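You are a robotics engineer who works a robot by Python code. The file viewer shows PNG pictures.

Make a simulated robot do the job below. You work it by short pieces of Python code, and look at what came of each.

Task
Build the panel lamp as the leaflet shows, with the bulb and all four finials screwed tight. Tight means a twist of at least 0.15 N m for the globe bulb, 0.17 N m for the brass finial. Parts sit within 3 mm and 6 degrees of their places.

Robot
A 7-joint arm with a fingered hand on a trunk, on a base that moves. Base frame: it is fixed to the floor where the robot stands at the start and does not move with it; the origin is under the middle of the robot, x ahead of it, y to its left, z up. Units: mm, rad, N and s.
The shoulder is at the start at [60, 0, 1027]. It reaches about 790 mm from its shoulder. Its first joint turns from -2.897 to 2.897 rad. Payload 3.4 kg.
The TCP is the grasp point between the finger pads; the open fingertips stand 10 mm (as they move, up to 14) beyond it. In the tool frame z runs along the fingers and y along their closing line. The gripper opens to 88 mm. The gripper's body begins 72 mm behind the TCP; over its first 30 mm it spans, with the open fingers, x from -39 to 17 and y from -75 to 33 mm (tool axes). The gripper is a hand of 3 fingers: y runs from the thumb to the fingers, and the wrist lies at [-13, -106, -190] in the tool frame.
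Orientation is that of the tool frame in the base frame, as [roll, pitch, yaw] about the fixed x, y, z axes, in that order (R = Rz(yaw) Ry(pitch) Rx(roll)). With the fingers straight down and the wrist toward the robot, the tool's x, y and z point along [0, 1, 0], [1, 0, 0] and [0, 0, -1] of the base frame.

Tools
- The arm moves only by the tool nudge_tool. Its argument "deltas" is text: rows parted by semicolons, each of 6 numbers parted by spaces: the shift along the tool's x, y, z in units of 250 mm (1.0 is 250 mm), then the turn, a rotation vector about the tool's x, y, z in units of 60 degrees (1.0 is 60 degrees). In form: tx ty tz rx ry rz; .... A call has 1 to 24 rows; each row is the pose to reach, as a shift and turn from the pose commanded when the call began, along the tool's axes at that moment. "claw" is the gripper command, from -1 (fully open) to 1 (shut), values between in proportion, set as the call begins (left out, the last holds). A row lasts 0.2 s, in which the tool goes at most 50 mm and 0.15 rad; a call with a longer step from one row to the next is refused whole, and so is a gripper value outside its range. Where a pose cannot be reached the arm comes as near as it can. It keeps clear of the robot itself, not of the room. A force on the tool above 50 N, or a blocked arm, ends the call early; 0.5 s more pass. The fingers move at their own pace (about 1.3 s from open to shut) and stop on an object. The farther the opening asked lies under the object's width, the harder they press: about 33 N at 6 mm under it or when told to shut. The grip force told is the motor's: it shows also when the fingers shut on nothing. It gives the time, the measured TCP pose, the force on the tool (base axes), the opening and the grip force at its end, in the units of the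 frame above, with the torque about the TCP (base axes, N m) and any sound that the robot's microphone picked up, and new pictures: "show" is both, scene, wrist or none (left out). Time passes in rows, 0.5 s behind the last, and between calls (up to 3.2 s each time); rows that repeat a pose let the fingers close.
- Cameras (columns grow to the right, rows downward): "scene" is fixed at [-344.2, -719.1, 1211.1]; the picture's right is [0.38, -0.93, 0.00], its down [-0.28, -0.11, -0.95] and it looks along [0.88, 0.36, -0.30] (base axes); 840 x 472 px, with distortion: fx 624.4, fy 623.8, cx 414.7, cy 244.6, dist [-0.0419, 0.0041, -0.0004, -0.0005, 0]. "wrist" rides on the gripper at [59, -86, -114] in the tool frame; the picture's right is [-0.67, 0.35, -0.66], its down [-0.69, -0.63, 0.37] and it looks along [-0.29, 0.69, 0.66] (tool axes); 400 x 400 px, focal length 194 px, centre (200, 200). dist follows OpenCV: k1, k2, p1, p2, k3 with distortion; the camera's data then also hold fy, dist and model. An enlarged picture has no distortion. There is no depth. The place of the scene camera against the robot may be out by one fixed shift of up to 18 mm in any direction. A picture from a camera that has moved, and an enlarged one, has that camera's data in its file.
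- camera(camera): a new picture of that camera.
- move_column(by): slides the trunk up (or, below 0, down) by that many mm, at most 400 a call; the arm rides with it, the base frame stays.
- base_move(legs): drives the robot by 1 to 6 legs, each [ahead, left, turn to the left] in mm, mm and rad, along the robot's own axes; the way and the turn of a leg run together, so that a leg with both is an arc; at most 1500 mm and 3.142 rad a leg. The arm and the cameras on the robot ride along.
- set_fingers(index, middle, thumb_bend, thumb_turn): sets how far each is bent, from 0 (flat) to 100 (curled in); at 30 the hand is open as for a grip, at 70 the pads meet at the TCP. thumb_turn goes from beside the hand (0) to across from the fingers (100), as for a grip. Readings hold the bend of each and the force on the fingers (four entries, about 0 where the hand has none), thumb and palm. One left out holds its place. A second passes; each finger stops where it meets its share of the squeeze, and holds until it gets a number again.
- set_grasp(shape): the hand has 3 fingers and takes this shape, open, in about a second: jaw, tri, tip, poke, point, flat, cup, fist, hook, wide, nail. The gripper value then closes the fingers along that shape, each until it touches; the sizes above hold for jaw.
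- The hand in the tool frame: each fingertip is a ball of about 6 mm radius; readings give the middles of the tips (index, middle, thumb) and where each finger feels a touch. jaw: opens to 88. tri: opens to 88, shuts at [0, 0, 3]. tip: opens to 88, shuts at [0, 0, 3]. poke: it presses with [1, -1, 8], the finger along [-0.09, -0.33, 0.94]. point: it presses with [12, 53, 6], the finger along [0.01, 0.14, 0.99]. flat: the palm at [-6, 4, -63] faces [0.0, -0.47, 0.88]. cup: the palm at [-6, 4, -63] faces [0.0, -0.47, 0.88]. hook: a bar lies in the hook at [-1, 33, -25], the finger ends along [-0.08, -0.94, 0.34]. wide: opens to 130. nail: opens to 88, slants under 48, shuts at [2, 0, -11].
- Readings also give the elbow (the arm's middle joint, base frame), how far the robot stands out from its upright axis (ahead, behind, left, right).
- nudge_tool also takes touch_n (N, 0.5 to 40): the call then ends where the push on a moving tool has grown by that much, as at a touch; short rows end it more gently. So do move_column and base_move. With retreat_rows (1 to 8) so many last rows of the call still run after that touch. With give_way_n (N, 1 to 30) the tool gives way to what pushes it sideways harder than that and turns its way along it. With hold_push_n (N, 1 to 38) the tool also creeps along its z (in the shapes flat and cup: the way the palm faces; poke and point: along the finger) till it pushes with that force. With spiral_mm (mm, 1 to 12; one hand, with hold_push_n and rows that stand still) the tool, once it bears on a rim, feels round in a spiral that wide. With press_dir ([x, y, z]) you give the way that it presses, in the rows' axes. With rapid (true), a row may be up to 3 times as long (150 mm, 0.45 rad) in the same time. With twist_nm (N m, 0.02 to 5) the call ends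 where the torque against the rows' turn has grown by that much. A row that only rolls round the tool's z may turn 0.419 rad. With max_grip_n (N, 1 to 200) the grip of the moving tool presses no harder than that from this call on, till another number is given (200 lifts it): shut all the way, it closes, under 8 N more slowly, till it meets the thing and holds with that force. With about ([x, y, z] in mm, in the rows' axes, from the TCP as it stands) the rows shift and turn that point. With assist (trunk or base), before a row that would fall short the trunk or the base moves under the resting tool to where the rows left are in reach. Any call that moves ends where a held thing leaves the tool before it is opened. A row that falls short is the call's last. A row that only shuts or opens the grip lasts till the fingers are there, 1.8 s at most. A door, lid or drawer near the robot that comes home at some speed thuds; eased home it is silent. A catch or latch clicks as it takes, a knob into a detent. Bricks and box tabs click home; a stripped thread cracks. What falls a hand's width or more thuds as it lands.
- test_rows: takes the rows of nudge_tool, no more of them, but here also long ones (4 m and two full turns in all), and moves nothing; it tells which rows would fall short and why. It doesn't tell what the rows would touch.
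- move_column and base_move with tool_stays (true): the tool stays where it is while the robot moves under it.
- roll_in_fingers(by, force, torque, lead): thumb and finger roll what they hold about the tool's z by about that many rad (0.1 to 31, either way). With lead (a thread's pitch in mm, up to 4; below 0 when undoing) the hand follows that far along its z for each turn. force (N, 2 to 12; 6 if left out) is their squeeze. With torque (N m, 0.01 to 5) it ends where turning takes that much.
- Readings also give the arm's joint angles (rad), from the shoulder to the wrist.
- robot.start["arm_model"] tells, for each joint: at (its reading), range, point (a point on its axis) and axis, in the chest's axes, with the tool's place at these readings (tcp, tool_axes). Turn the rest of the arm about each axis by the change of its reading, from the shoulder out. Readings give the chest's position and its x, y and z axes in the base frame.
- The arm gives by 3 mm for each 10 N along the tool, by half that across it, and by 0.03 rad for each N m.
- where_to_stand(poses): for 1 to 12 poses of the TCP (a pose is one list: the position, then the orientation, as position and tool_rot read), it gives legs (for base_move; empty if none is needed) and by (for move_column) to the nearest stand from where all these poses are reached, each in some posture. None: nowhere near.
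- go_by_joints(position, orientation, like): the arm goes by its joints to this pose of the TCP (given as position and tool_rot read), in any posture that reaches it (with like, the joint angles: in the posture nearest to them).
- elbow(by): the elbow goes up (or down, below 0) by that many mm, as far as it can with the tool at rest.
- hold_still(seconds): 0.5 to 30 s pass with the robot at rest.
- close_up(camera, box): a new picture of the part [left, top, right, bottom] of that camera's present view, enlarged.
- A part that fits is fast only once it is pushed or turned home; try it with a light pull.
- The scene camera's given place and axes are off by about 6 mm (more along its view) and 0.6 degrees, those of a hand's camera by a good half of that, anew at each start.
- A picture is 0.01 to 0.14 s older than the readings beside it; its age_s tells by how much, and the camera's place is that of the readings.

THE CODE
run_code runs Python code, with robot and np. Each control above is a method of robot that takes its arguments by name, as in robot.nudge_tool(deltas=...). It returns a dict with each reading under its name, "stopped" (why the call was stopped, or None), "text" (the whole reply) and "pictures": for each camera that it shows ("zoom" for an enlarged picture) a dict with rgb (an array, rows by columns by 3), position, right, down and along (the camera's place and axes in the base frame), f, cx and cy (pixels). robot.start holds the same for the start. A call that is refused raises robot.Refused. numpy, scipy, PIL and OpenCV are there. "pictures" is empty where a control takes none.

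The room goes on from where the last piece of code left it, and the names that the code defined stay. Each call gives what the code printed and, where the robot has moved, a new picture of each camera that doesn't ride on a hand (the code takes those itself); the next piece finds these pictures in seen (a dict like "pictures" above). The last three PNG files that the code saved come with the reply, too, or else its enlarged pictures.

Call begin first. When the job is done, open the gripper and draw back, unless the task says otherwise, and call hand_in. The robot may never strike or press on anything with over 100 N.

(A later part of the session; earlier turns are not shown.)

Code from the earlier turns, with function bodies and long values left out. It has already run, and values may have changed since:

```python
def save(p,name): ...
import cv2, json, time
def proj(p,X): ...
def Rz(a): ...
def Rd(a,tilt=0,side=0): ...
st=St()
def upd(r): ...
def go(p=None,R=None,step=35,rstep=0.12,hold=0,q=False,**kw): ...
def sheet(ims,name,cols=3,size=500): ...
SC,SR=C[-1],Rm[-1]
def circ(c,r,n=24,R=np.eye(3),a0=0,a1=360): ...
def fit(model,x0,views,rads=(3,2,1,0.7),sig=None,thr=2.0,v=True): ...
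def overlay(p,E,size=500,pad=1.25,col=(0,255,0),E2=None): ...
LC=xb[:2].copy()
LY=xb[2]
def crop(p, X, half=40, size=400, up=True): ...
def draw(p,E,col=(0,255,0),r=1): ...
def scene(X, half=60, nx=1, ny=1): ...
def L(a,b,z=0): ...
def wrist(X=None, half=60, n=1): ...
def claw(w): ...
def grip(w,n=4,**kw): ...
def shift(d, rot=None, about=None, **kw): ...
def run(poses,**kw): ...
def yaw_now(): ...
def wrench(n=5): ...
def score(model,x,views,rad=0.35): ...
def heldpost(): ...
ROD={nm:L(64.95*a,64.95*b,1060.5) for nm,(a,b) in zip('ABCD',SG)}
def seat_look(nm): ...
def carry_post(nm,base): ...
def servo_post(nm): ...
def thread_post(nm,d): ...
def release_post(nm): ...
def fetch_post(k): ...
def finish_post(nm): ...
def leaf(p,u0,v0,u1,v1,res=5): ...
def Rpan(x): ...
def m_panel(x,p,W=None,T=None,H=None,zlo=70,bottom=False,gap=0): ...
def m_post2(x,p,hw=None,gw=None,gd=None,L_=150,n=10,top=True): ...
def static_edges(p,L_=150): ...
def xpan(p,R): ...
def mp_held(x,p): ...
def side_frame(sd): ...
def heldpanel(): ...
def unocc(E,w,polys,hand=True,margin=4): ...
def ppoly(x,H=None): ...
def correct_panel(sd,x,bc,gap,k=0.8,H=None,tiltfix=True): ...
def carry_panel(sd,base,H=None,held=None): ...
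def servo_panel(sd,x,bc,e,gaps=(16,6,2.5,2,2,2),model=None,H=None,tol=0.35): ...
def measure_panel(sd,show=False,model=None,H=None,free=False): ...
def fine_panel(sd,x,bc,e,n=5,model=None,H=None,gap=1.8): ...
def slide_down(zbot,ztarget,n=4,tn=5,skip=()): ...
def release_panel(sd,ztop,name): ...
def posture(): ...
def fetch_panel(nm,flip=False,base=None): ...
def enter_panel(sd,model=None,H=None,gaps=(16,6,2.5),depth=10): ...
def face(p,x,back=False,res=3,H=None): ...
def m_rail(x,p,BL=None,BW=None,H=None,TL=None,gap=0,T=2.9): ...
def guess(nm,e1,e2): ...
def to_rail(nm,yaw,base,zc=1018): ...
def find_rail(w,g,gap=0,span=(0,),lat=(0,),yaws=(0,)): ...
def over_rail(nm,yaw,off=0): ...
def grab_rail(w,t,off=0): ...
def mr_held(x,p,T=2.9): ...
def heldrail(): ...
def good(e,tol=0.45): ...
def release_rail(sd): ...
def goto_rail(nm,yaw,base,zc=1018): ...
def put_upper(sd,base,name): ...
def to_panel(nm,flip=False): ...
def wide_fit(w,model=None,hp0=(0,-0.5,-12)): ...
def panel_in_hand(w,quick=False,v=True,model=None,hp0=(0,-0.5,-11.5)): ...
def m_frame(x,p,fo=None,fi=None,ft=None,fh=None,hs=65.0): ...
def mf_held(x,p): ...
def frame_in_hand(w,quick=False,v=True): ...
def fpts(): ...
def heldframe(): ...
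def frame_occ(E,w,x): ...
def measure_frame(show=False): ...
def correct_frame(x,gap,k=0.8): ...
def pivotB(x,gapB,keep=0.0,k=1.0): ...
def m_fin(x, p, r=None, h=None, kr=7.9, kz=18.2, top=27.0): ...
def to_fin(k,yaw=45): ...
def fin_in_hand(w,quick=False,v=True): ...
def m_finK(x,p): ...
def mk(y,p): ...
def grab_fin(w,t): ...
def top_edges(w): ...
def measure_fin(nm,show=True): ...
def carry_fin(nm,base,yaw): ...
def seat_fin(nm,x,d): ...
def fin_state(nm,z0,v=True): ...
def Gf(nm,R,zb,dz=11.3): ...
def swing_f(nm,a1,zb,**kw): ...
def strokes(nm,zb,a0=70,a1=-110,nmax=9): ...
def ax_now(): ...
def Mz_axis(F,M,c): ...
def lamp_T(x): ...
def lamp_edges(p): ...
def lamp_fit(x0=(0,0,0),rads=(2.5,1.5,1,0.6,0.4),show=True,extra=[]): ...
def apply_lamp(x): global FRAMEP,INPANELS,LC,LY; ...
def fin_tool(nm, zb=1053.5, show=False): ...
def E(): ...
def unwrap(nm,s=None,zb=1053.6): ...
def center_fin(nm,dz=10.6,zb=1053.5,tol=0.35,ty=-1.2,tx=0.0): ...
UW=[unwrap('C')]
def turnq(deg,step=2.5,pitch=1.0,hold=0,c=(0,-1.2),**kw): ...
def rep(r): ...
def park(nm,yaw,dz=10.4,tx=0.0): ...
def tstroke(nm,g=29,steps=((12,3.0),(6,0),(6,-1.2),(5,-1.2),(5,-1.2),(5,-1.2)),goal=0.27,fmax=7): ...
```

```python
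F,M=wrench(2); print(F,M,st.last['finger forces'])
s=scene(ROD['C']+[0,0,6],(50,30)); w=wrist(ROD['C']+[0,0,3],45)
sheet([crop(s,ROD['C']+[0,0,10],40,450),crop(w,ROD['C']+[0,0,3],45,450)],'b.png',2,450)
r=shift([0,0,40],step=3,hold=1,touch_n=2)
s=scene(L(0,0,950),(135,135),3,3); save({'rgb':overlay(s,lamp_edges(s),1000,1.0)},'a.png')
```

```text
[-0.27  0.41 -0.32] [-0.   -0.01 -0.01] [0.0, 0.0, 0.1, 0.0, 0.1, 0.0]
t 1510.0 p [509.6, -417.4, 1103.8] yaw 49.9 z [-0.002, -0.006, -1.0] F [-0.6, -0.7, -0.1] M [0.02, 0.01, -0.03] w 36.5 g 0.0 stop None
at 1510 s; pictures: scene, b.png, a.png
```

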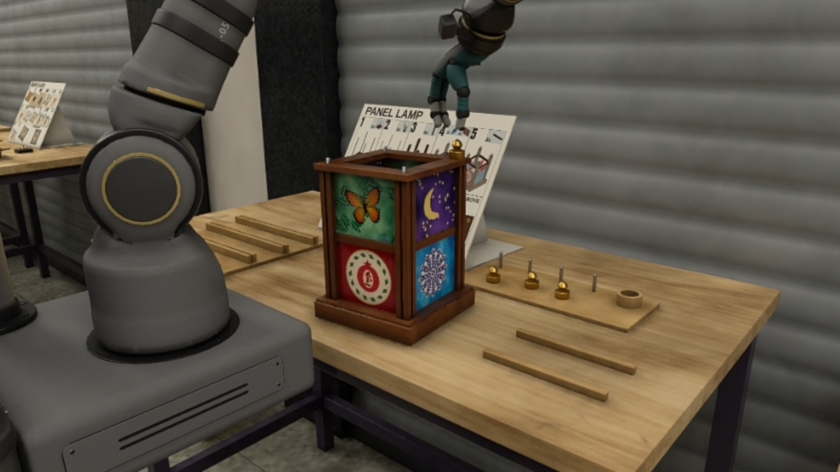

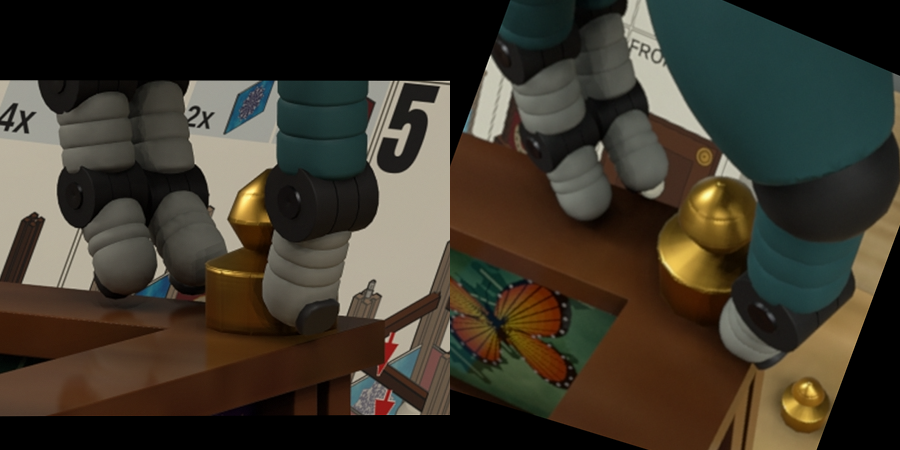

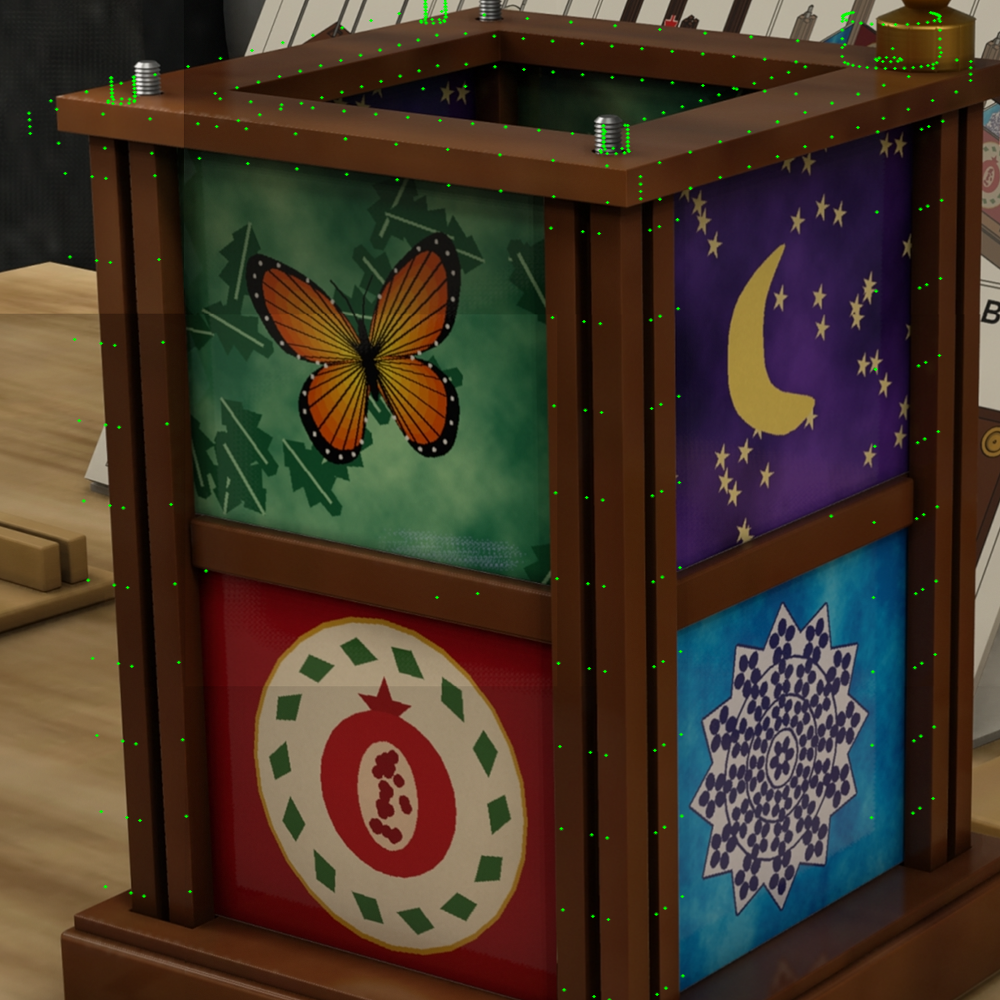

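```python
def lamp_fit(starts=((0,0,0),),rads=(2.5,1.5,1,0.6,0.4),show=True):
    s=scene(L(0,0,955),(140,135),3,3); E_=lamp_edges(s); c=np.r_[LC,0]
    def m(x,p):
        Q=Rz(x[2]); return np.c_[(E_[:,:3]-c)@Q.T+c+[x[0],x[1],0],E_[:,3:]@Q.T]
    best=None
    for x0 in starts:
        x=fit(m,x0,[s],rads,[3,3,3],v=False); sc=score(m,x,[s]); print(x,'score %.2f med %.2f'%(sc,fit.med))
        if best is None or sc>best[0]: best=(sc,x)
    if show: save({'rgb':overlay(s,m(best[1],s),1000,1.0)},'a.png')
    return best[1]
x=lamp_fit([(5,-7,-5.5),(5,-6,-5),(7,-5,-5),(3,-8,-6),(8,-5,-6)])
```

```text
[ 3.33 -6.13 -5.17] score 0.75 med 0.09
[ 3.34 -6.12 -5.17] score 0.76 med 0.09
[ 3.38 -6.1  -5.17] score 0.76 med 0.09
[ 3.3  -6.14 -5.17] score 0.75 med 0.09
[ 3.39 -6.1  -5.17] score 0.75 med 0.09
at 1510 s; pictures: a.png
```

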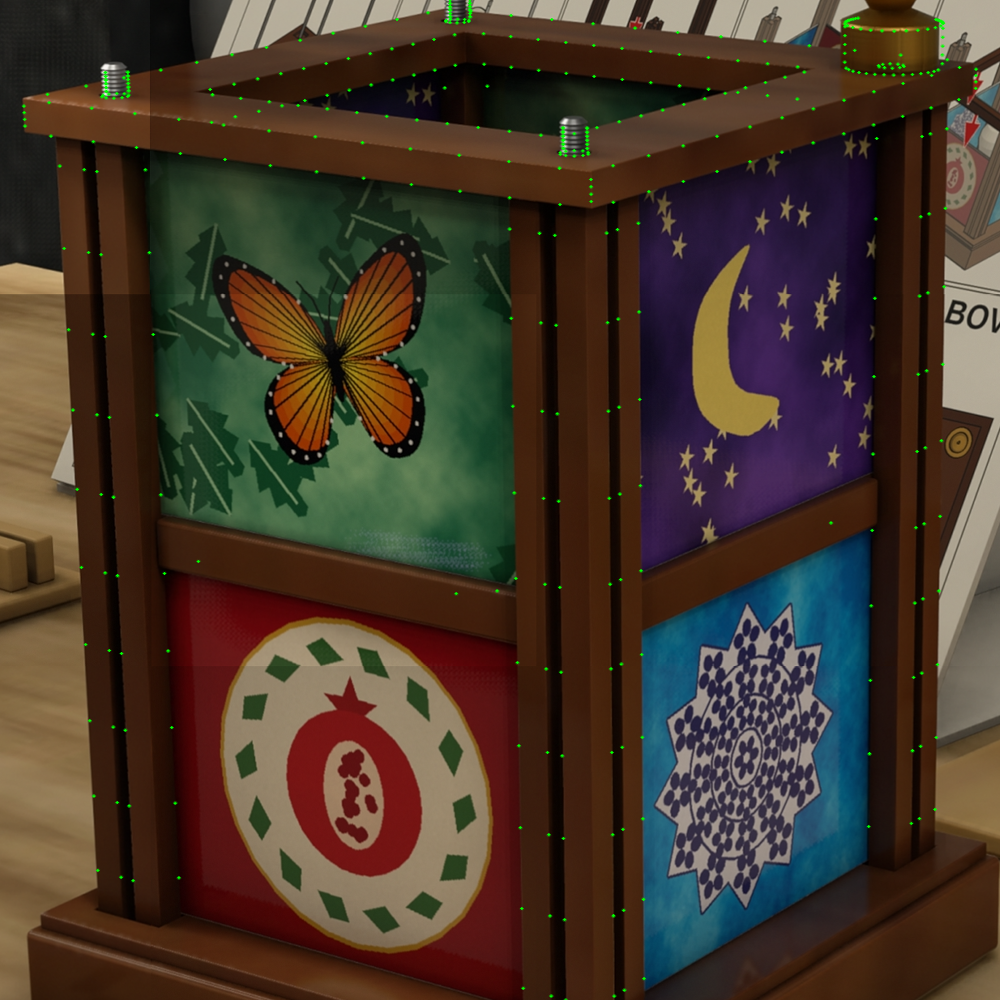

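```python
apply_lamp(x); print(LC,LY,ROD)
go(st.p+[0,0,25],step=10,q=True)
r=upd(robot.set_grasp(shape='tip')); print(r['text'])
ims=[]
for wd in (36,23,14):
    r=grip(wd,6,max_grip_n=13)
    ims.append(crop(scene(st.mp+[0,0,20],(70,50)),st.mp+[0,0,20],50,400)); ims.append(crop(wrist(st.mp+[0,0,10],60),st.mp+[0,0,10],50,400))
sheet(ims[0::2]+ims[1::2],'a.png',3,400)
r=grip(36,4)
```

```text
[ 459.09 -350.26] -12.350973957483262 {'A': array([ 409.54, -272.92, 1060.5 ]), 'B': array([ 381.75, -399.81, 1060.5 ]), 'C': array([ 508.64, -427.6 , 1060.5 ]), 'D': array([ 536.43, -300.71, 1060.5 ])}
clock: 1512.0
position: [510.0, -415.5, 1128.6]
tool_rot: [-3.14, 0.001, 2.442]
force: [0.2, 0.8, -0.5]
moment: [0.0, 0.0, 0.01]
grip_width: 80.3
gripper_force: 0.1
shape: tip
bend: [31.0, 90.0, 35.0, 98.0]
finger forces: [0.0, 0.1, 0.0, 0.0, 0.1, 0.0]
fingertips: [[0.7, 48.5, 3.4], [-8.0, -3.4, -36.2], [-0.1, -48.9, 0.5]]
joint angles: [0.476, 0.358, 0.251, 1.342, 0.56, 1.4, -1.543]
elbow: [190.0, -330.2, 1321.7]
trunk travel left (down, up): [-562.0, 28.0]
robot x, y, heading: [47.6, -230.8, -0.347]
stands out: [535.0, 272.0, 278.0, 265.0]
chest position: [44.1, -228.7, 1088.5]
chest axes: [[0.9411, -0.338, 0.0002], [0.338, 0.9411, -0.0003], [-0.0001, 0.0004, 1.0]]
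t 1514.4 p [510.0, -415.5, 1128.6] yaw 50.0 z [-0.001, -0.004, -1.0] F [0.3, -0.4, -0.4] M [0.0, 0.01, -0.02] w 35.8 g 0.0 stop None
   ff [0.1, 0.1, 0.1, 0.1, 0.1, 0.0] tips [[0.0, 23.5, 3.6], [-8.4, -2.9, -39.2], [0.2, -25.1, 3.0]] bend [53.0, 93.0, 53.0, 100.0]
t 1516.2 p [510.0, -415.5, 1128.6] yaw 49.9 z [-0.001, -0.005, -1.0] F [-0.6, -0.2, 0.3] M [-0.02, 0.01, -0.01] w 24.6 g 0.0 stop None
   ff [0.0, 0.1, 0.1, 0.1, 0.0, 0.1] tips [[0.0, 17.1, 3.0], [-7.2, -2.0, -39.2], [0.2, -18.3, 2.0]] bend [59.0, 93.0, 59.0, 100.0]
t 1518.2 p [510.0, -415.5, 1128.6] yaw 49.9 z [-0.001, -0.005, -1.0] F [-0.1, 0.1, -0.3] M [0.02, 0.02, 0.0] w 13.1 g 0.0 stop None
   ff [0.1, 0.0, 0.0, 0.0, 0.0, 0.0] tips [[0.6, 12.9, 3.4], [-7.8, -2.9, -40.5], [0.3, -14.3, 2.3]] bend [63.0, 93.0, 63.0, 100.0]
t 1519.8 p [510.0, -415.5, 1128.6] yaw 49.9 z [-0.001, -0.005, -1.0] F [-0.2, 1.4, -0.6] M [0.0, 0.02, 0.04] w 33.9 g 0.0 stop None
   ff [0.0, 0.0, 0.0, 0.0, 0.1, 0.0] tips [[0.7, 23.6, 4.5], [-7.8, -2.9, -40.5], [-0.2, -23.6, 2.0]] bend [53.0, 93.0, 55.0, 100.0]
at 1520 s; pictures: scene, a.png
```

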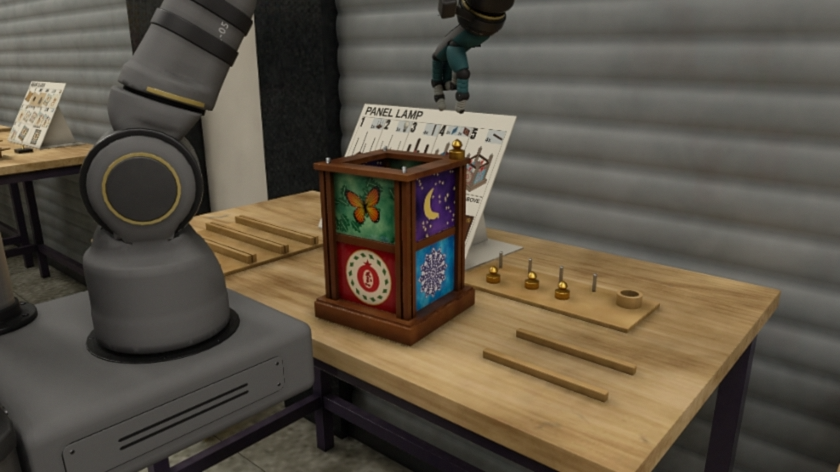

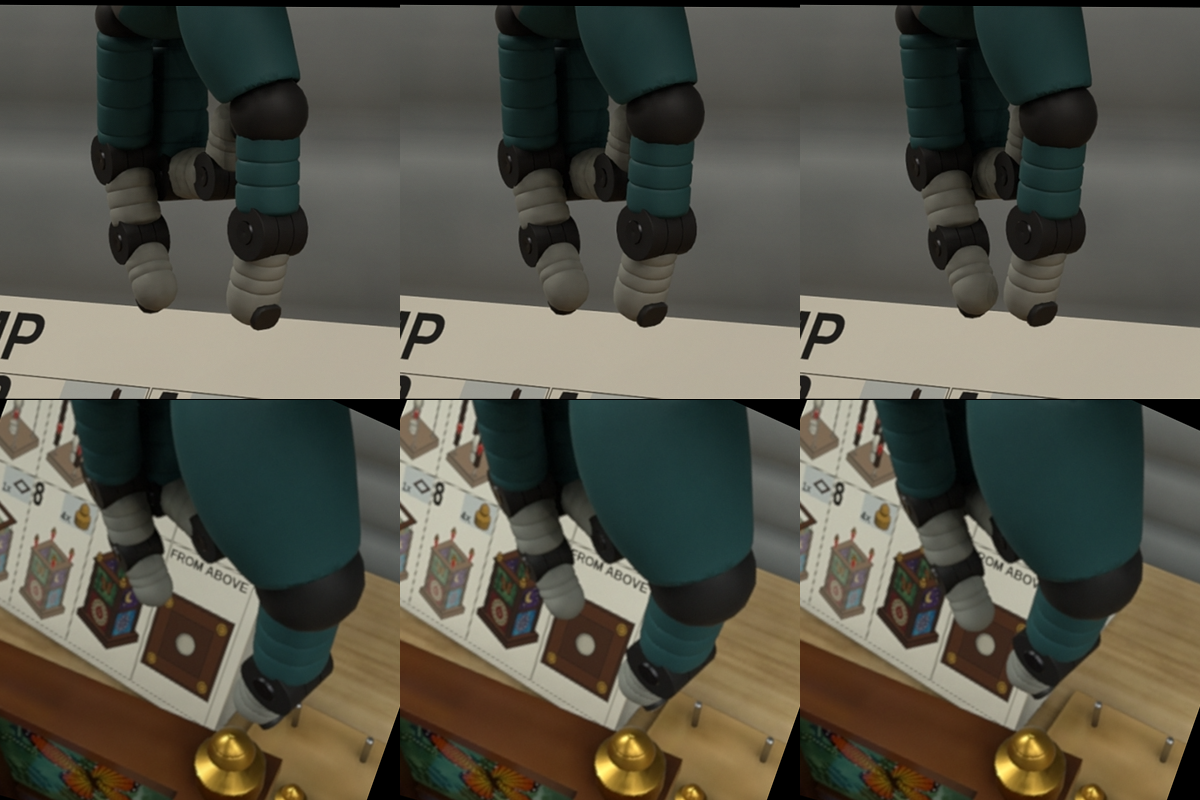

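```python
import time
for i in range(3):
    r=robot.close_up(camera='wrist',box=[190,190,210,210]); print({k:r[k] for k in r if k in('clock','moment','force')}, list(r.keys())[:8])
for i in range(3):
    r=robot.test_rows(deltas='0 0 0 0 0 0'); print({k:r[k] for k in r if k in('clock','moment','force')}, list(r.keys())[:8])
for i in range(3):
    r=robot.camera(camera='wrist'); print({k:r[k] for k in r if k in('clock','moment','force')}, list(r.keys())[:8])
def seams(nm,zb=1053.6,s=None):
    # direction (world, deg, modulo 30) of the corners of the finial's base
    s=s or scene(ROD[nm]+[0,0,4],(34,19)); x=np.r_[ROD[nm][:2],zb,0,0]; s['_v']=s['position']-x[:3]
    x=fit(m_finK,x,[s],(1.2,0.7,0.4),[.7,.7,1,.3,.3],v=False); c=x[:3]; v=s['position']-c; a0=np.arctan2(v[1],v[0])
    thd=np.linspace(-75,75,450); th=np.radians(thd); z=np.linspace(12,-1.5,60)
    TH,Z=np.meshgrid(th,z); P=np.c_[(c[0]+11.75*np.cos(a0+TH)).ravel(),(c[1]+11.75*np.sin(a0+TH)).ravel(),(c[2]+Z).ravel()]
    uv=proj(s,P).reshape(60,450,2).astype(np.float32); im=cv2.remap(np.ascontiguousarray(s['rgb']),uv[...,0],uv[...,1],cv2.INTER_CUBIC)
    g=im.astype(np.float32).mean(2); h=g-cv2.GaussianBlur(g,(0,0),sigmaX=7,sigmaY=0.1)
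    prof=np.clip(h[14:46].mean(0),-3,3)+np.clip(h[49:54].mean(0),-3,3)*0.5-np.clip(h[5:9].mean(0),-6,6)*0.3
    ph=np.arange(0,30,0.25); sc=[sum(np.interp(p+30*k,thd,prof) for k in (-2,-1,0,1) if abs(p+30*k)<52) for p in ph]; p=ph[int(np.argmax(sc))]
    out=np.vstack([im,np.dstack([np.clip(128+h*14,0,255).astype(np.uint8)]*3)]).copy()
    for k in range(-3,3):
        u=int((p+30*k+75)*3)
        if 0<=u<450: out[56:64,u]=(0,255,0)
    return (p+np.degrees(a0))%30,out,x
ph,im,xs=seams('C'); print(ph,xs); save({'rgb':cv2.resize(im,None,fx=2,fy=2)},'a.png')
```

```text
{} ['stopped', 'text', '16.00 times; it has an f, cx and cy of its own', 'pictures']
{} ['stopped', 'text', '16.00 times; it has an f, cx and cy of its own', 'pictures']
{} ['stopped', 'text', '16.00 times; it has an f, cx and cy of its own', 'pictures']
{} ['stopped', 'text', 'every row is in reach', 'fingertips at the last pose, as now bent (base frame)', 'pictures']
{} ['stopped', 'text', 'every row is in reach', 'fingertips at the last pose, as now bent (base frame)', 'pictures']
{} ['stopped', 'text', 'every row is in reach', 'fingertips at the last pose, as now bent (base frame)', 'pictures']
{} ['stopped', 'text', 'taken', 'pictures']
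{} ['stopped', 'text', 'taken', 'pictures']
{} ['stopped', 'text', 'taken', 'pictures']
29.443536444594315 [ 508.37 -426.8  1053.52   -0.     -0.01]
at 1520 s; pictures: scene, a.png
```

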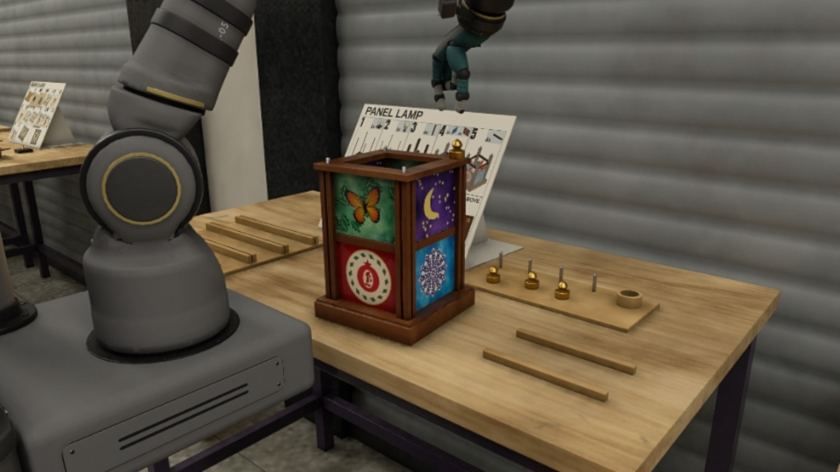

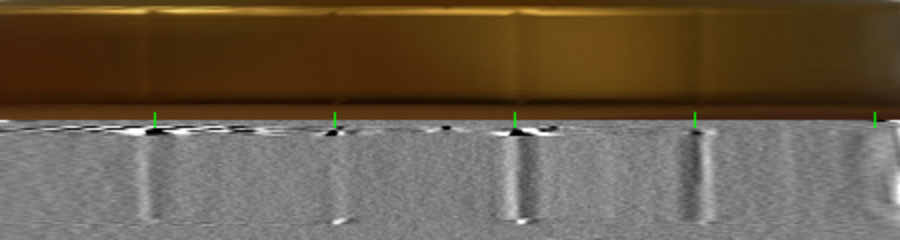

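```python
def rep(r):
    tp=r['fingertips']; print('   t %.1f yaw %.1f'%(r['clock'],yaw_now()),'Ft',np.round(st.R.T@r['force'],1),'Mt',np.round(st.R.T@r['moment'],2),'w',r['grip_width'],'ff',[r['finger forces'][i] for i in (0,1,4)],'tips',tp[0],tp[2],'touch',r.get('touch'),r['stopped'] or '',r.get('sound') or '')
def pinch(nm,g=18,steps=(8,5,4,4,4),goal=0.26,fmax=5,cy=-0.6):
    r=run([(st.p,st.R)]*5,claw=1,max_grip_n=g); rep(r); peak=0
    def bad(r):
        tp=r['fingertips']; return bool(r['stopped']) or np.hypot(*r['force'][:2])>fmax or abs(tp[0][0]+tp[2][0])/2>2.2
    if not bad(r):
        for dg in steps:
            r=turnq(dg,c=(0,cy)); rep(r); peak=max(peak,r['moment'][2])
            if bad(r) or r['moment'][2]>=goal or (peak>0.14 and r['moment'][2]<peak-0.07): break
    r=run([(st.p,st.R)]*5,claw=claw(34)); rep(r)
    return peak
st.off=np.zeros(3); R=Rd(43.5)
go(Gf('C',R,1053.5)+[0,0,30],R,step=10,q=True); go(Gf('C',R,1053.5)+[0,0,10],R,step=4,hold=2,touch_n=3)
t,w,xx=center_fin('C',10.2,tol=0.5,ty=-0.6,tx=0.2); print(E())
t,sc,w,xx=fin_tool('C',show=True); st.off=xx[:3]-np.r_[ROD['C'][:2],1053.5]
s=scene(ROD['C']+[0,0,12],(50,30)); save({'rgb':crop(s,ROD['C']+[0,0,12],40,450)},'b.png')
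```

```text
t 1522.6 p [507.3, -428.5, 1075.7] yaw 43.4 z [-0.001, -0.004, -1.0] F [0.4, -0.6, -0.7] M [-0.01, -0.02, -0.01] w 33.9 g 0.1 stop None
  finial in tool [ 0.26  2.39 21.63] score 0.76 world off [0.24 0.57 0.33]
  finial in tool [ 0.8  -0.09 11.32] score 0.73 world off [0.7  0.65 0.4 ]
  finial in tool [ 0.18 -0.62 10.3 ] score 0.75 world off [0.02 1.22 0.33]
[-1.9 -1.3 -0.3]
  finial in tool [ 0.21 -0.63 10.31] score 0.75 world off [0.   1.23 0.33]
Traceback (most recent call last):
  File "code156", line 17, in <module>
    s=scene(ROD['C']+[0,0,12],(50,30)); save({'rgb':crop(s,ROD['C']+[0,0,12],40,450)},'b.png')
                                        ~~~~^^^^^^^^^^^^^^^^^^^^^^^^^^^^^^^^^^^^^^^^^^^^^^^^^^
  File "code1", line 5, in save
    Image.fromarray(p['rgb']).save(name)
    ~~~~~~~~~~~~~~~^^^^^^^^^^
AttributeError: 'dict' object has no attribute '__array_interface__'
at 1525 s; pictures: scene, a.png
```

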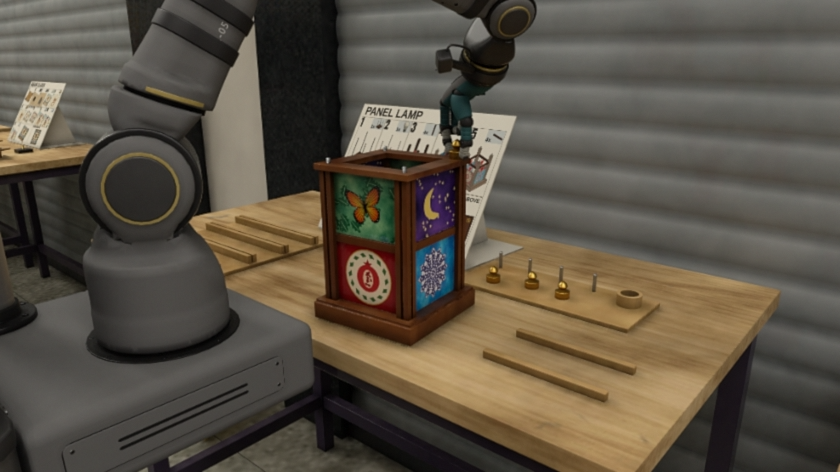

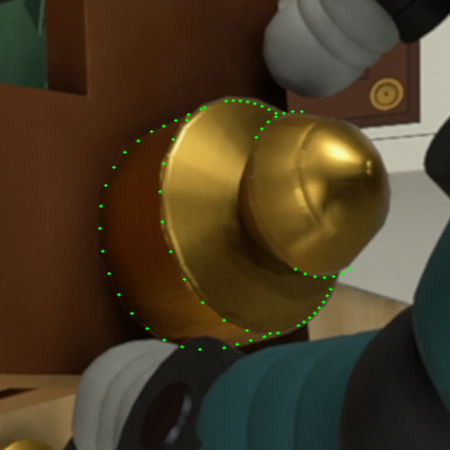

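```python
print(pinch('C',18))
t,sc,w,xx=fin_tool('C')
r=shift([0,0,25],step=5,q=True,touch_n=3)
ph,im,xs=seams('C'); print(ph,xs); save({'rgb':cv2.resize(im,None,fx=2,fy=2)},'a.png')
```

```text
t 1527.5 yaw 43.5 Ft [9.4 1.2 0.2] Mt [-0.06  0.02 -0.05] w 15.5 ff [17.7, 0.2, 14.9] tips [0.0, 12.5, 3.4] [2.3, -13.9, 2.0] touch [[-1.7, 9.0, 3.2], None, [-0.5, -11.1, 0.4]]  
   t 1529.9 yaw 43.5 Ft [ 0.7 -0.3  0. ] Mt [-0.02 -0.02 -0.01] w 35.0 ff [0.3, 0.0, 0.0] tips [-0.1, 23.4, 3.0] [0.0, -23.8, 2.7] touch None  
0
  finial in tool [-2.35 -1.33  8.28] score 0.70 world off [-0.17  1.53  0.38]
29.19176898534039 [ 508.38 -426.82 1053.5    -0.     -0.  ]
at 1532 s; pictures: scene, a.png
```

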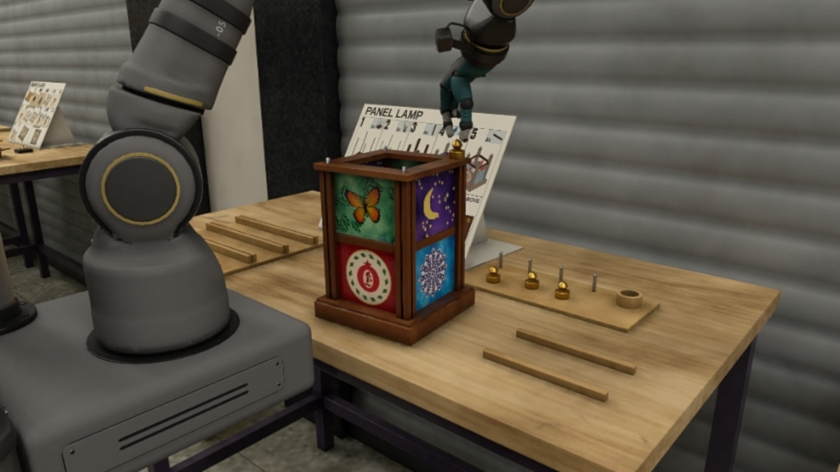

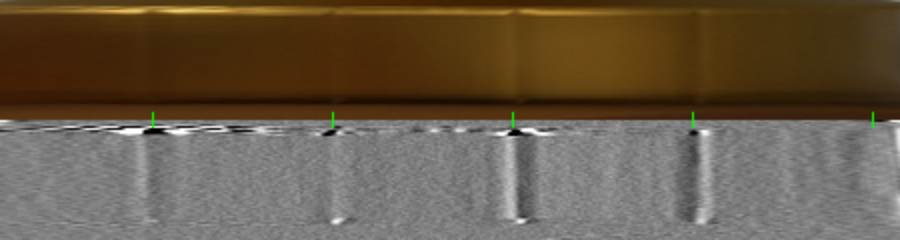

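```python
R=Rd(18.8); v=ROD['C']-SC; print(np.degrees(np.arctan2(v[1],v[0])))
go(Gf('C',R,1053.5)+[0,0,16],R,step=8,q=True,hold=1)
t,w,xx=center_fin('C',11,tol=0.5,ty=-0.6,tx=0.2)
ims=[]
for wd in (34,28,34,28):
    r=run([(st.p,st.R)]*4,claw=claw(wd)); rep(r); print('     ',st.mp); t,sc,w,xx=fin_tool('C')
    if len(ims)<2: s=scene(ROD['C']+[0,0,10],(45,25)); ims.append(crop(s,ROD['C']+[0,0,6],25,500))
tp=np.array(st.last['fingertips']); 
def ball(c,r,cam,n=24):
    v=cam-c; v/=np.linalg.norm(v); a=np.cross(v,[0,0,1.]); a/=np.linalg.norm(a); b=np.cross(v,a); return circ(c,r,n,np.c_[a,b,v])
Eb=np.vstack([ball(w['ep']+w['eR']@tp[i],6,w['position']) for i in (0,2)])
w2=wrist(st.mp,40); 
sheet(ims+[draw(crop(w2,st.mp,28,500),np.vstack([Eb,m_finK(xx,w)]))],'a.png',3,500)
```

```text
18.63928379621177
  finial in tool [ 2.14  1.98 26.34] score 0.80 world off [1.36 1.57 0.54]
  finial in tool [ 0.01 -0.65 13.72] score 0.73 world off [0.13 0.9  0.63]
  finial in tool [-0.23 -0.24 11.96] score 0.72 world off [0.06 1.07 0.53]
  finial in tool [ 0.63 -0.91  9.97] score 0.73 world off [-0.17  1.26  0.65]
  finial in tool [ 1.31 -1.35 10.46] score 0.73 world off [0.16 0.67 0.71]
   t 1539.0 yaw 18.8 Ft [-0.3  0.1  0.5] Mt [ 0.    0.   -0.01] w 35.0 ff [0.0, 0.0, 0.0] tips [-0.1, 23.4, 3.0] [0.0, -23.8, 2.7] touch None  
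      [ 509.2 -427.  1064.5]
  finial in tool [ 0.22 -0.37 10.96] score 0.75 world off [-0.04  1.1   0.7 ]
   t 1540.4 yaw 18.8 Ft [-0.6 -0.2  0.6] Mt [-0.01  0.02  0.04] w 27.7 ff [0.0, 0.0, 0.0] tips [0.2, 19.9, 3.3] [-0.2, -20.2, 4.5] touch None  
      [ 509.2 -427.  1064.5]
  finial in tool [ 0.03  0.12 11.5 ] score 0.73 world off [0.48 1.08 0.16]
   t 1541.6 yaw 18.8 Ft [-0.6 -0.1 -0.4] Mt [ 0.01 -0.01 -0.02] w 32.9 ff [0.1, 0.0, 0.1] tips [-0.7, 23.2, 2.6] [0.1, -23.6, 2.9] touch None  
      [ 509.2 -427.  1064.5]
  finial in tool [ 0.23 -0.4  10.94] score 0.76 world off [-0.08  1.11  0.72]
   t 1542.8 yaw 18.8 Ft [-0.6  0.2 -0.2] Mt [-0.02  0.    0.03] w 24.4 ff [0.1, 0.0, 0.0] tips [-0.7, 20.4, 3.8] [-0.5, -20.8, 2.7] touch None  
      [ 509.2 -427.  1064.5]
  finial in tool [ 0.22 -0.16 11.25] score 0.72 world off [0.16 1.17 0.41]
at 1543 s; pictures: scene, a.png
```

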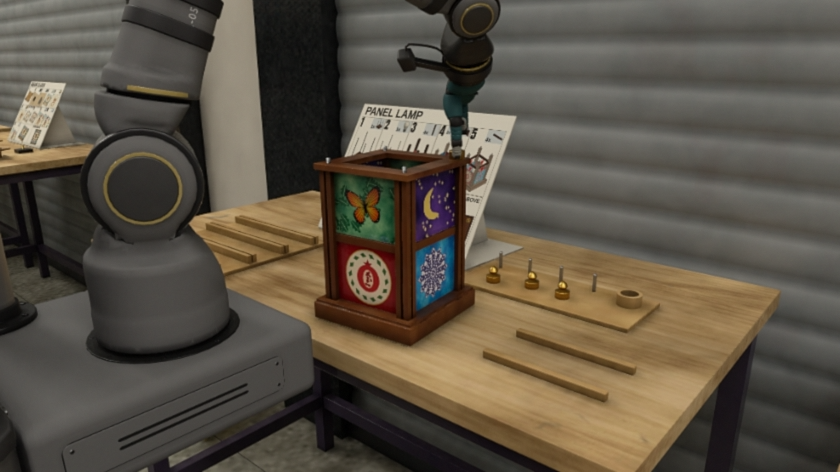

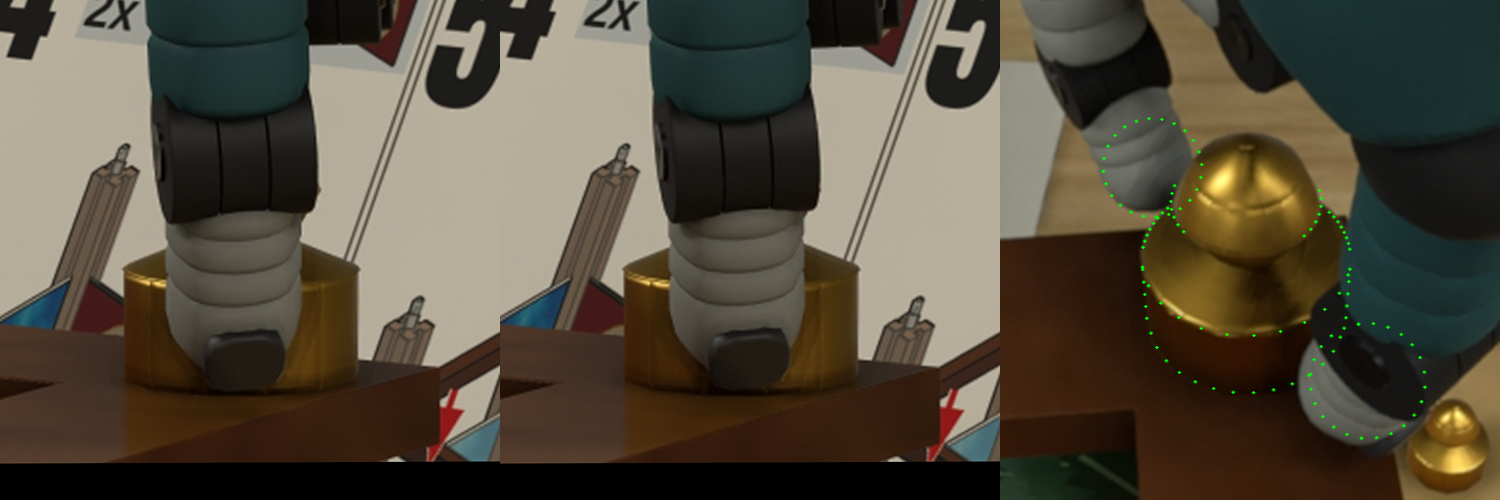

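```python
shift([0,0,45],step=6,q=True)
r=upd(robot.set_grasp(shape='tri')); grip(36,6,max_grip_n=12)
R=Rd(44); go(Gf('C',R,1053.5)+[0,0,40],R,step=10,q=True); go(Gf('C',R,1053.5)+[0,0,12],R,step=4,hold=2,touch_n=3,q=True)
t,w,xx=center_fin('C',10.6,tol=0.5,ty=-1.5,tx=1.3); t,sc,w,xx=fin_tool('C')
def rep(r):
    tp=r['fingertips']; print('   t %.1f yaw %.1f'%(r['clock'],yaw_now()),'Ft',np.round(st.R.T@r['force'],1),'Mt',np.round(st.R.T@r['moment'],2),'w',r['grip_width'],'g',r['gripper_force'],'ff',[r['finger forces'][i] for i in (0,1,4)],'tips',[t[:2] for t in tp],'dp',np.round(st.R.T@(st.mp-st.p0),1),r['stopped'] or '',r.get('sound') or '')
st.p0=st.mp.copy()
for wd,g in ((16,8),(12,14),(9,20)):
    r=run([(st.p,st.R)]*2,claw=claw(wd),max_grip_n=g); rep(r)
    if np.hypot(*r['force'][:2])>5: break
r=run([(st.p,st.R)]*2,claw=claw(34)); rep(r); t,sc,w,xx=fin_tool('C')
```

```text
t 1548.0 p [510.0, -426.3, 1111.7] yaw 18.8 z [-0.001, -0.007, -1.0] F [0.0, -0.1, -0.7] M [-0.01, 0.03, 0.01] w 34.3 g 0.1 stop None
   ff [0.1, 0.0, 0.0, 0.1, 0.1, 0.0] tips [[6.8, 24.4, 4.4], [-7.3, 23.3, 3.1], [-0.3, -24.8, 2.6]] bend [53.0, 54.0, 54.0, 100.0]
  finial in tool [ 1.55  2.34 22.46] score 0.79 world off [0.38 0.59 0.64]
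  finial in tool [ 0.14  0.   12.97] score 0.72 world off [0.75 0.61 0.52]
  finial in tool [ 2.2  -2.02 10.41] score 0.76 world off [0.44 1.25 0.73]
  finial in tool [ 1.84 -2.24 10.21] score 0.76 world off [0.44 1.23 0.75]
  finial in tool [ 0.75 -1.65 11.19] score 0.74 world off [0.39 1.67 0.66]
  finial in tool [ 1.26 -1.55 10.9 ] score 0.75 world off [0.38 1.63 0.69]
   t 1557.7 yaw 44.0 Ft [-0.3 -3.   0.3] Mt [ 0.03 -0.01  0.03] w 19.4 g 7.7 ff [2.8, 1.0, 6.4] tips [[7.1, 14.1], [-7.8, 14.6], [0.3, -17.6]] dp [-0.5 -1.3  1.4]  
   t 1558.3 yaw 44.0 Ft [-1.5 -2.1  0.4] Mt [ 0.01 -0.01  0.  ] w 18.4 g 14.2 ff [5.7, 3.6, 11.7] tips [[7.6, 12.7], [-8.2, 11.2], [-0.2, -15.9]] dp [-1.  -1.4  1.7]  
   t 1558.9 yaw 44.0 Ft [-0.7 -2.5 -0.1] Mt [-0.02 -0.01 -0.03] w 15.8 g 20.1 ff [9.6, 7.1, 17.7] tips [[7.6, 12.9], [-8.2, 11.2], [-0.2, -15.9]] dp [-0.9 -1.3  1.7]  
   t 1560.3 yaw 44.0 Ft [0.1 0.6 0.3] Mt [-0.03  0.   -0.02] w 33.5 g 0.1 ff [0.0, 0.1, 0.0] tips [[6.1, 22.8], [-8.0, 22.2], [0.5, -24.2]] dp [-0.2  0.5  0.8]  
  finial in tool [ 1.02 -1.87 10.33] score 0.72 world off [0.53 1.48 0.72]
at 1560 s; pictures: scene, 3391_zoom.png, 3393_zoom.png, 3398_zoom.png
```

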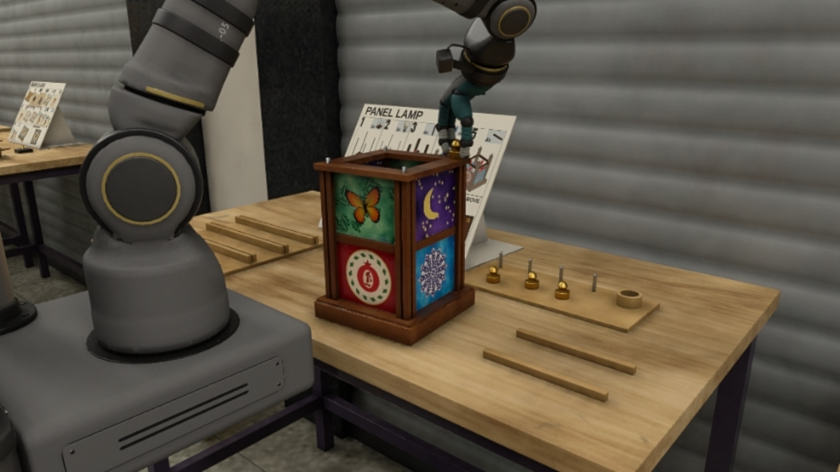

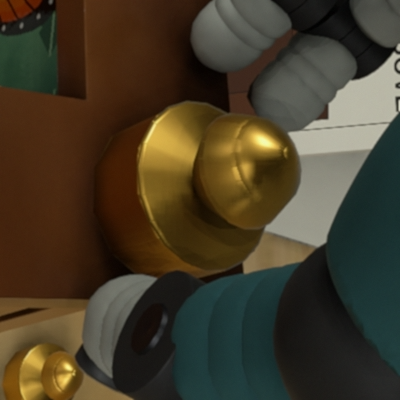

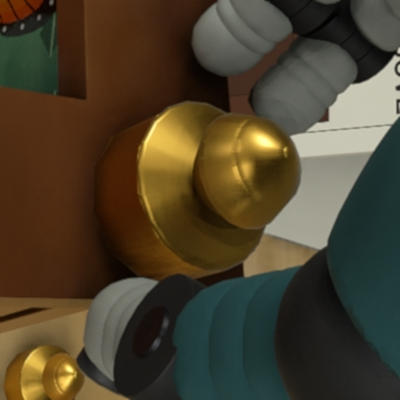

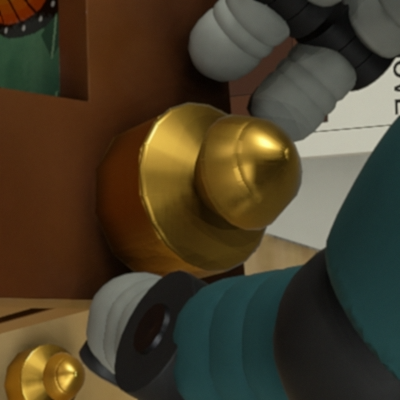

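```python
def tight(nm,g=21,steps=(8,5,4,4,4,4),goal=0.25,fmax=5.5,wd=9):
    st.p0=st.mp.copy(); ms=[]
    def bad(r):
        tp=r['fingertips']; ff=r['finger forces']
        return bool(r['stopped']) or np.hypot(*r['force'][:2])>fmax or abs(tp[0][1]-tp[1][1])>4.2 or tp[0][0]>10.3 or tp[1][0]<-10.8
    for w_,g_ in ((16,8),(12,14),(wd,g)):
        r=run([(st.p,st.R)]*2,claw=claw(w_),max_grip_n=g_)
        if bad(r): break
    rep(r)
    if not bad(r):
        for i,dg in enumerate(steps):
            r=turnq(dg,c=(1.0,2.0 if i==0 else -0.6)); rep(r); ms.append(r['moment'][2])
            if bad(r) or ms[-1]>=goal or (max(ms)>0.16 and ms[-1]<max(ms)-0.08): break
    r=run([(st.p,st.R)]*2,claw=claw(34)); rep(r)
    return ms
def phase(nm,lift=22):
    shift([0,0,lift],step=6,q=True,hold=1); ph,im,xs=seams(nm); print('corner phase %.1f  (to lamp %.1f)'%(ph,(ph-LY)%30),xs[:3]-np.r_[ROD[nm][:2],0]); UW.append(im); save({'rgb':cv2.resize(np.vstack(UW[-3:]),None,fx=2,fy=2)},'a.png'); return ph
UW=[im]
t,w,xx=center_fin('C',10.6,tol=0.55,ty=-0.7,tx=1.3); t,sc,w,xx=fin_tool('C')
print(tight('C')); t,sc,w,xx=fin_tool('C'); ph=phase('C')
```

```text
finial in tool [ 1.1 -2.  10.3] score 0.72 world off [0.38 1.44 0.75]
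  finial in tool [ 1.23 -0.62 11.14] score 0.76 world off [0.27 1.06 0.7 ]
  finial in tool [ 1.22 -0.66 11.1 ] score 0.77 world off [0.23 1.1  0.68]
  finial in tool [1.5  0.27 9.74] score 0.78 world off [0.31 1.24 0.81]
  finial in tool [ 1.28 -0.74 11.05] score 0.77 world off [-0.45  1.27  0.62]
  finial in tool [ 1.28 -0.75 11.04] score 0.77 world off [-0.46  1.26  0.63]
   t 1566.9 yaw 44.0 Ft [-2.9 -2.  -0.4] Mt [ 0.03 -0.01 -0.03] w 15.7 g 21.2 ff [9.6, 7.9, 19.2] tips [[7.4, 11.1], [-7.1, 12.1], [-1.1, -15.9]] dp [-1.6 -1.1  1.9]  
   t 1568.0 yaw 36.0 Ft [-1.6 -2.7  0.4] Mt [-0.05 -0.03 -0.09] w 15.4 g 21.0 ff [8.9, 9.3, 19.2] tips [[7.4, 11.1], [-8.2, 12.5], [-0.1, -14.8]] dp [-1.1 -0.9  0.6]  
   t 1568.9 yaw 31.0 Ft [ 0.6 -1.7  2.3] Mt [-0.08 -0.02 -0.07] w 15.4 g 20.8 ff [8.4, 10.2, 20.1] tips [[8.0, 11.1], [-8.3, 11.2], [2.1, -15.6]] dp [-0.5  0.7  1.8]  
   t 1569.7 yaw 27.0 Ft [ 1.8 -1.4  2.8] Mt [-0.13 -0.03 -0.06] w 15.3 g 20.9 ff [10.3, 10.1, 20.0] tips [[8.0, 11.1], [-8.2, 11.7], [1.3, -15.2]] dp [-0.9  0.6  1.9]  
   t 1570.4 yaw 23.0 Ft [ 0.4 -2.4  2. ] Mt [-0.08 -0.01 -0.11] w 15.0 g 20.6 ff [10.1, 10.9, 20.4] tips [[8.0, 11.1], [-7.8, 13.1], [-0.2, -14.2]] dp [-0.5  0.7  1.8]  
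   t 1571.2 yaw 19.0 Ft [ 2.4 -3.   1.1] Mt [-0.15 -0.03 -0.11] w 14.9 g 20.8 ff [10.3, 11.3, 20.1] tips [[8.0, 11.1], [-7.8, 13.1], [-0.9, -15.0]] dp [-0.3  0.8  1.9]  
   t 1572.0 yaw 15.0 Ft [ 4.5 -3.2  1.2] Mt [-0.11 -0.01 -0.16] w 14.5 g 21.0 ff [10.7, 11.4, 20.5] tips [[8.3, 9.9], [-7.8, 13.1], [-0.9, -15.0]] dp [-0.3  0.2  1.4]  
   t 1575.0 yaw 15.0 Ft [ 0.7  0.1 -0.2] Mt [0.01 0.02 0.  ] w 34.4 g 0.0 ff [0.0, 0.0, 0.0] tips [[7.4, 22.6], [-8.3, 22.6], [0.1, -24.0]] dp [0.5 0.2 1.5]  
[0.09, 0.07, 0.06, 0.11, 0.11, 0.16]
  finial in tool [-0.8  -0.65  9.  ] score 0.78 world off [0.34 1.32 0.71]
corner phase 29.2  (to lamp 11.5) [  -0.22    0.65 1053.56]
at 1576 s; pictures: scene, a.png
```

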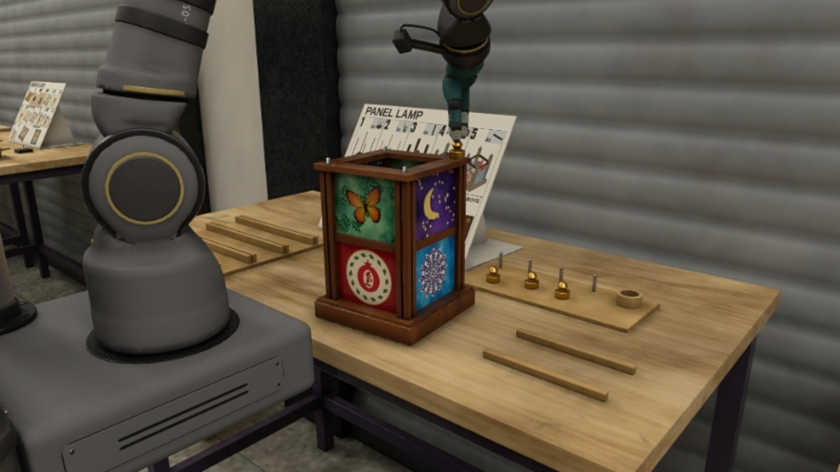

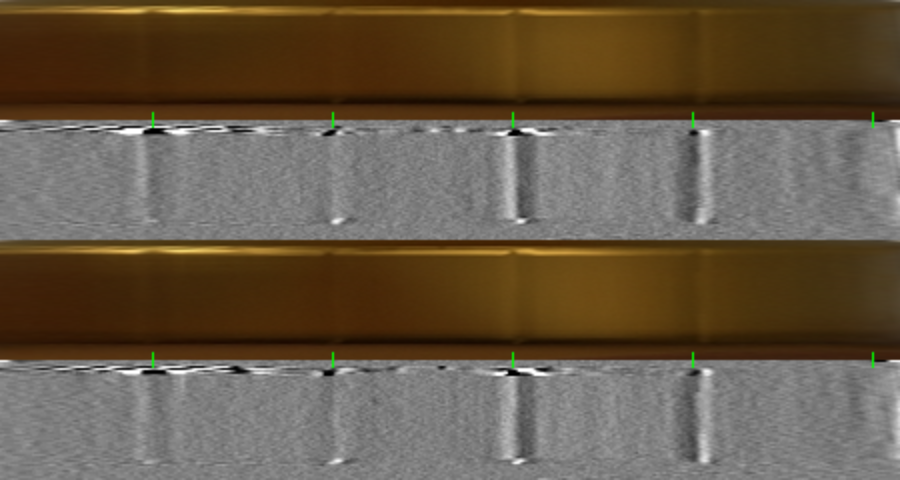

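```python
def tight(nm,g=24,steps=(8,4,4,3,3,3,3,3),goal=0.25,fmax=6,wd=8):
    st.p0=st.mp.copy(); ms=[]
    def bad(r):
        tp=r['fingertips']
        return bool(r['stopped']) or np.hypot(*r['force'][:2])>fmax or abs(tp[0][1]-tp[1][1])>4.2 or tp[0][0]>10.3 or tp[1][0]<-10.8
    for w_,g_ in ((16,8),(12,14),(wd+1,g-4),(wd,g)):
        r=run([(st.p,st.R)]*2,claw=claw(w_),max_grip_n=g_)
        if bad(r): break
    rep(r)
    if not bad(r):
        for i,dg in enumerate(steps):
            r=turnq(dg,c=(1.0,0.5 if i==0 else -0.6)); rep(r); m=[r['moment'][2]]
            while np.mean(m)>0.185 and len(m)<3 and not bad(r):
                r=upd(robot.hold_still(seconds=0.5)); m.append(r['moment'][2])
            if len(m)>1: print('      samples',m,r.get('sound') or '')
            ms.append(round(float(np.mean(m)),3))
            if bad(r) or ms[-1]>=goal or (max(ms)>0.16 and ms[-1]<max(ms)-0.07): break
    r=run([(st.p,st.R)]*2,claw=claw(34)); rep(r)
    return ms
def prep(nm,yaw,tx=1.6,ty=-0.4,dz=10.2):
    R=Rd(yaw); G=np.r_[ROD[nm][:2],1053.5]+st.off-R@[tx,ty,dz]
    go(G+[0,0,14],R,step=6,q=True,claw=claw(34)); go(G+[0,0,3],R,step=4,hold=2,q=True,touch_n=3)
    t,w,xx=center_fin(nm,dz,tol=0.55,ty=ty,tx=tx); t,sc,w,xx=fin_tool(nm); return t
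st.off=np.array([0.3,1.3,0.7])-E()*0
prep('C',36)
print(tight('C')); t,sc,w,xx=fin_tool('C'); ph=phase('C')
```

```text
finial in tool [ 2.21  2.23 12.61] score 0.81 world off [-0.24  0.99  0.88]
  finial in tool [ 1.82 -0.3  10.1 ] score 0.78 world off [-0.11  0.99  0.86]
  finial in tool [ 2.01 -0.48  9.93] score 0.79 world off [-0.37  1.05  1.03]
   t 1583.0 yaw 36.0 Ft [-0.1 -2.3  0.6] Mt [-0.01 -0.03  0.08] w 15.8 g 23.7 ff [9.3, 12.4, 23.4] tips [[7.2, 14.6], [-8.3, 12.9], [1.3, -13.8]] dp [-1.5 -0.3  0.3]  
   t 1584.1 yaw 28.0 Ft [-2.7 -3.2  0. ] Mt [-0.03 -0.04  0.03] w 14.8 g 23.8 ff [8.8, 12.9, 23.5] tips [[8.5, 12.7], [-6.8, 12.7], [-2.3, -14.1]] dp [ 0.9 -1.2  0.9]  
   t 1585.0 yaw 24.0 Ft [ 0.4 -2.4  0.1] Mt [-0.09  0.01 -0.05] w 14.8 g 23.5 ff [9.8, 11.0, 22.4] tips [[7.8, 12.5], [-8.1, 12.6], [-3.9, -14.1]] dp [ 1.8 -0.3  0.1]  
   t 1585.9 yaw 20.0 Ft [-1.6 -0.8 -0.4] Mt [-0.13  0.03 -0.08] w 14.8 g 23.5 ff [11.6, 12.8, 21.7] tips [[7.8, 12.5], [-7.8, 14.1], [-3.9, -14.1]] dp [ 2.  -0.5  0.1]  
   t 1586.6 yaw 17.0 Ft [ 0.3 -1.2  0.3] Mt [-0.11 -0.03 -0.15] w 14.7 g 23.7 ff [12.5, 12.8, 21.5] tips [[7.8, 12.5], [-7.6, 13.8], [-1.7, -14.5]] dp [ 1.7 -0.5  0.1]  
   t 1587.4 yaw 14.0 Ft [ 0.8 -2.6  1.4] Mt [-0.19  0.05 -0.22] w 14.9 g 24.1 ff [12.6, 11.5, 24.9] tips [[7.0, 13.5], [-6.2, 14.3], [-1.7, -14.5]] dp [ 1.7 -0.1  0.3]  
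      samples [0.22, 0.1] 
   t 1588.6 yaw 11.0 Ft [-4.7 -0.4 -1.1] Mt [-0.09 -0.08 -0.12] w 15.0 g 23.8 ff [12.0, 10.4, 22.9] tips [[6.0, 13.9], [-6.3, 12.0], [1.3, -13.6]] dp [ 0.2 -0.4  0.1]  
   t 1589.4 yaw 8.0 Ft [-4.1 -0.8  0.4] Mt [-0.07 -0.01 -0.15] w 14.9 g 24.3 ff [11.6, 9.6, 23.1] tips [[6.0, 13.9], [-5.3, 12.1], [-0.5, -13.8]] dp [-0.3 -0.6  0.4]  
   t 1590.1 yaw 5.0 Ft [-4.3  0.3  0.1] Mt [-0.11  0.02 -0.2 ] w 14.9 g 24.3 ff [11.7, 10.4, 23.3] tips [[6.0, 13.9], [-5.3, 12.1], [-0.5, -13.8]] dp [-0.8 -1.6  0.2]  
      samples [0.2, 0.16] 
   t 1592.5 yaw 5.0 Ft [0.1 0.  0.3] Mt [0.03 0.04 0.  ] w 35.9 g 0.1 ff [0.0, 0.1, 0.1] tips [[6.6, 23.3], [-7.0, 23.0], [0.1, -23.2]] dp [ 0.9 -0.4 -0.3]  
[-0.03, 0.05, 0.08, 0.15, 0.16, 0.12, 0.15, 0.18]
  finial in tool [ 1.7  -0.08 10.39] score 0.83 world off [0.98 2.21 1.06]
corner phase 28.7  (to lamp 11.0) [  -0.22    0.66 1053.58]
at 1594 s; pictures: scene, a.png
```

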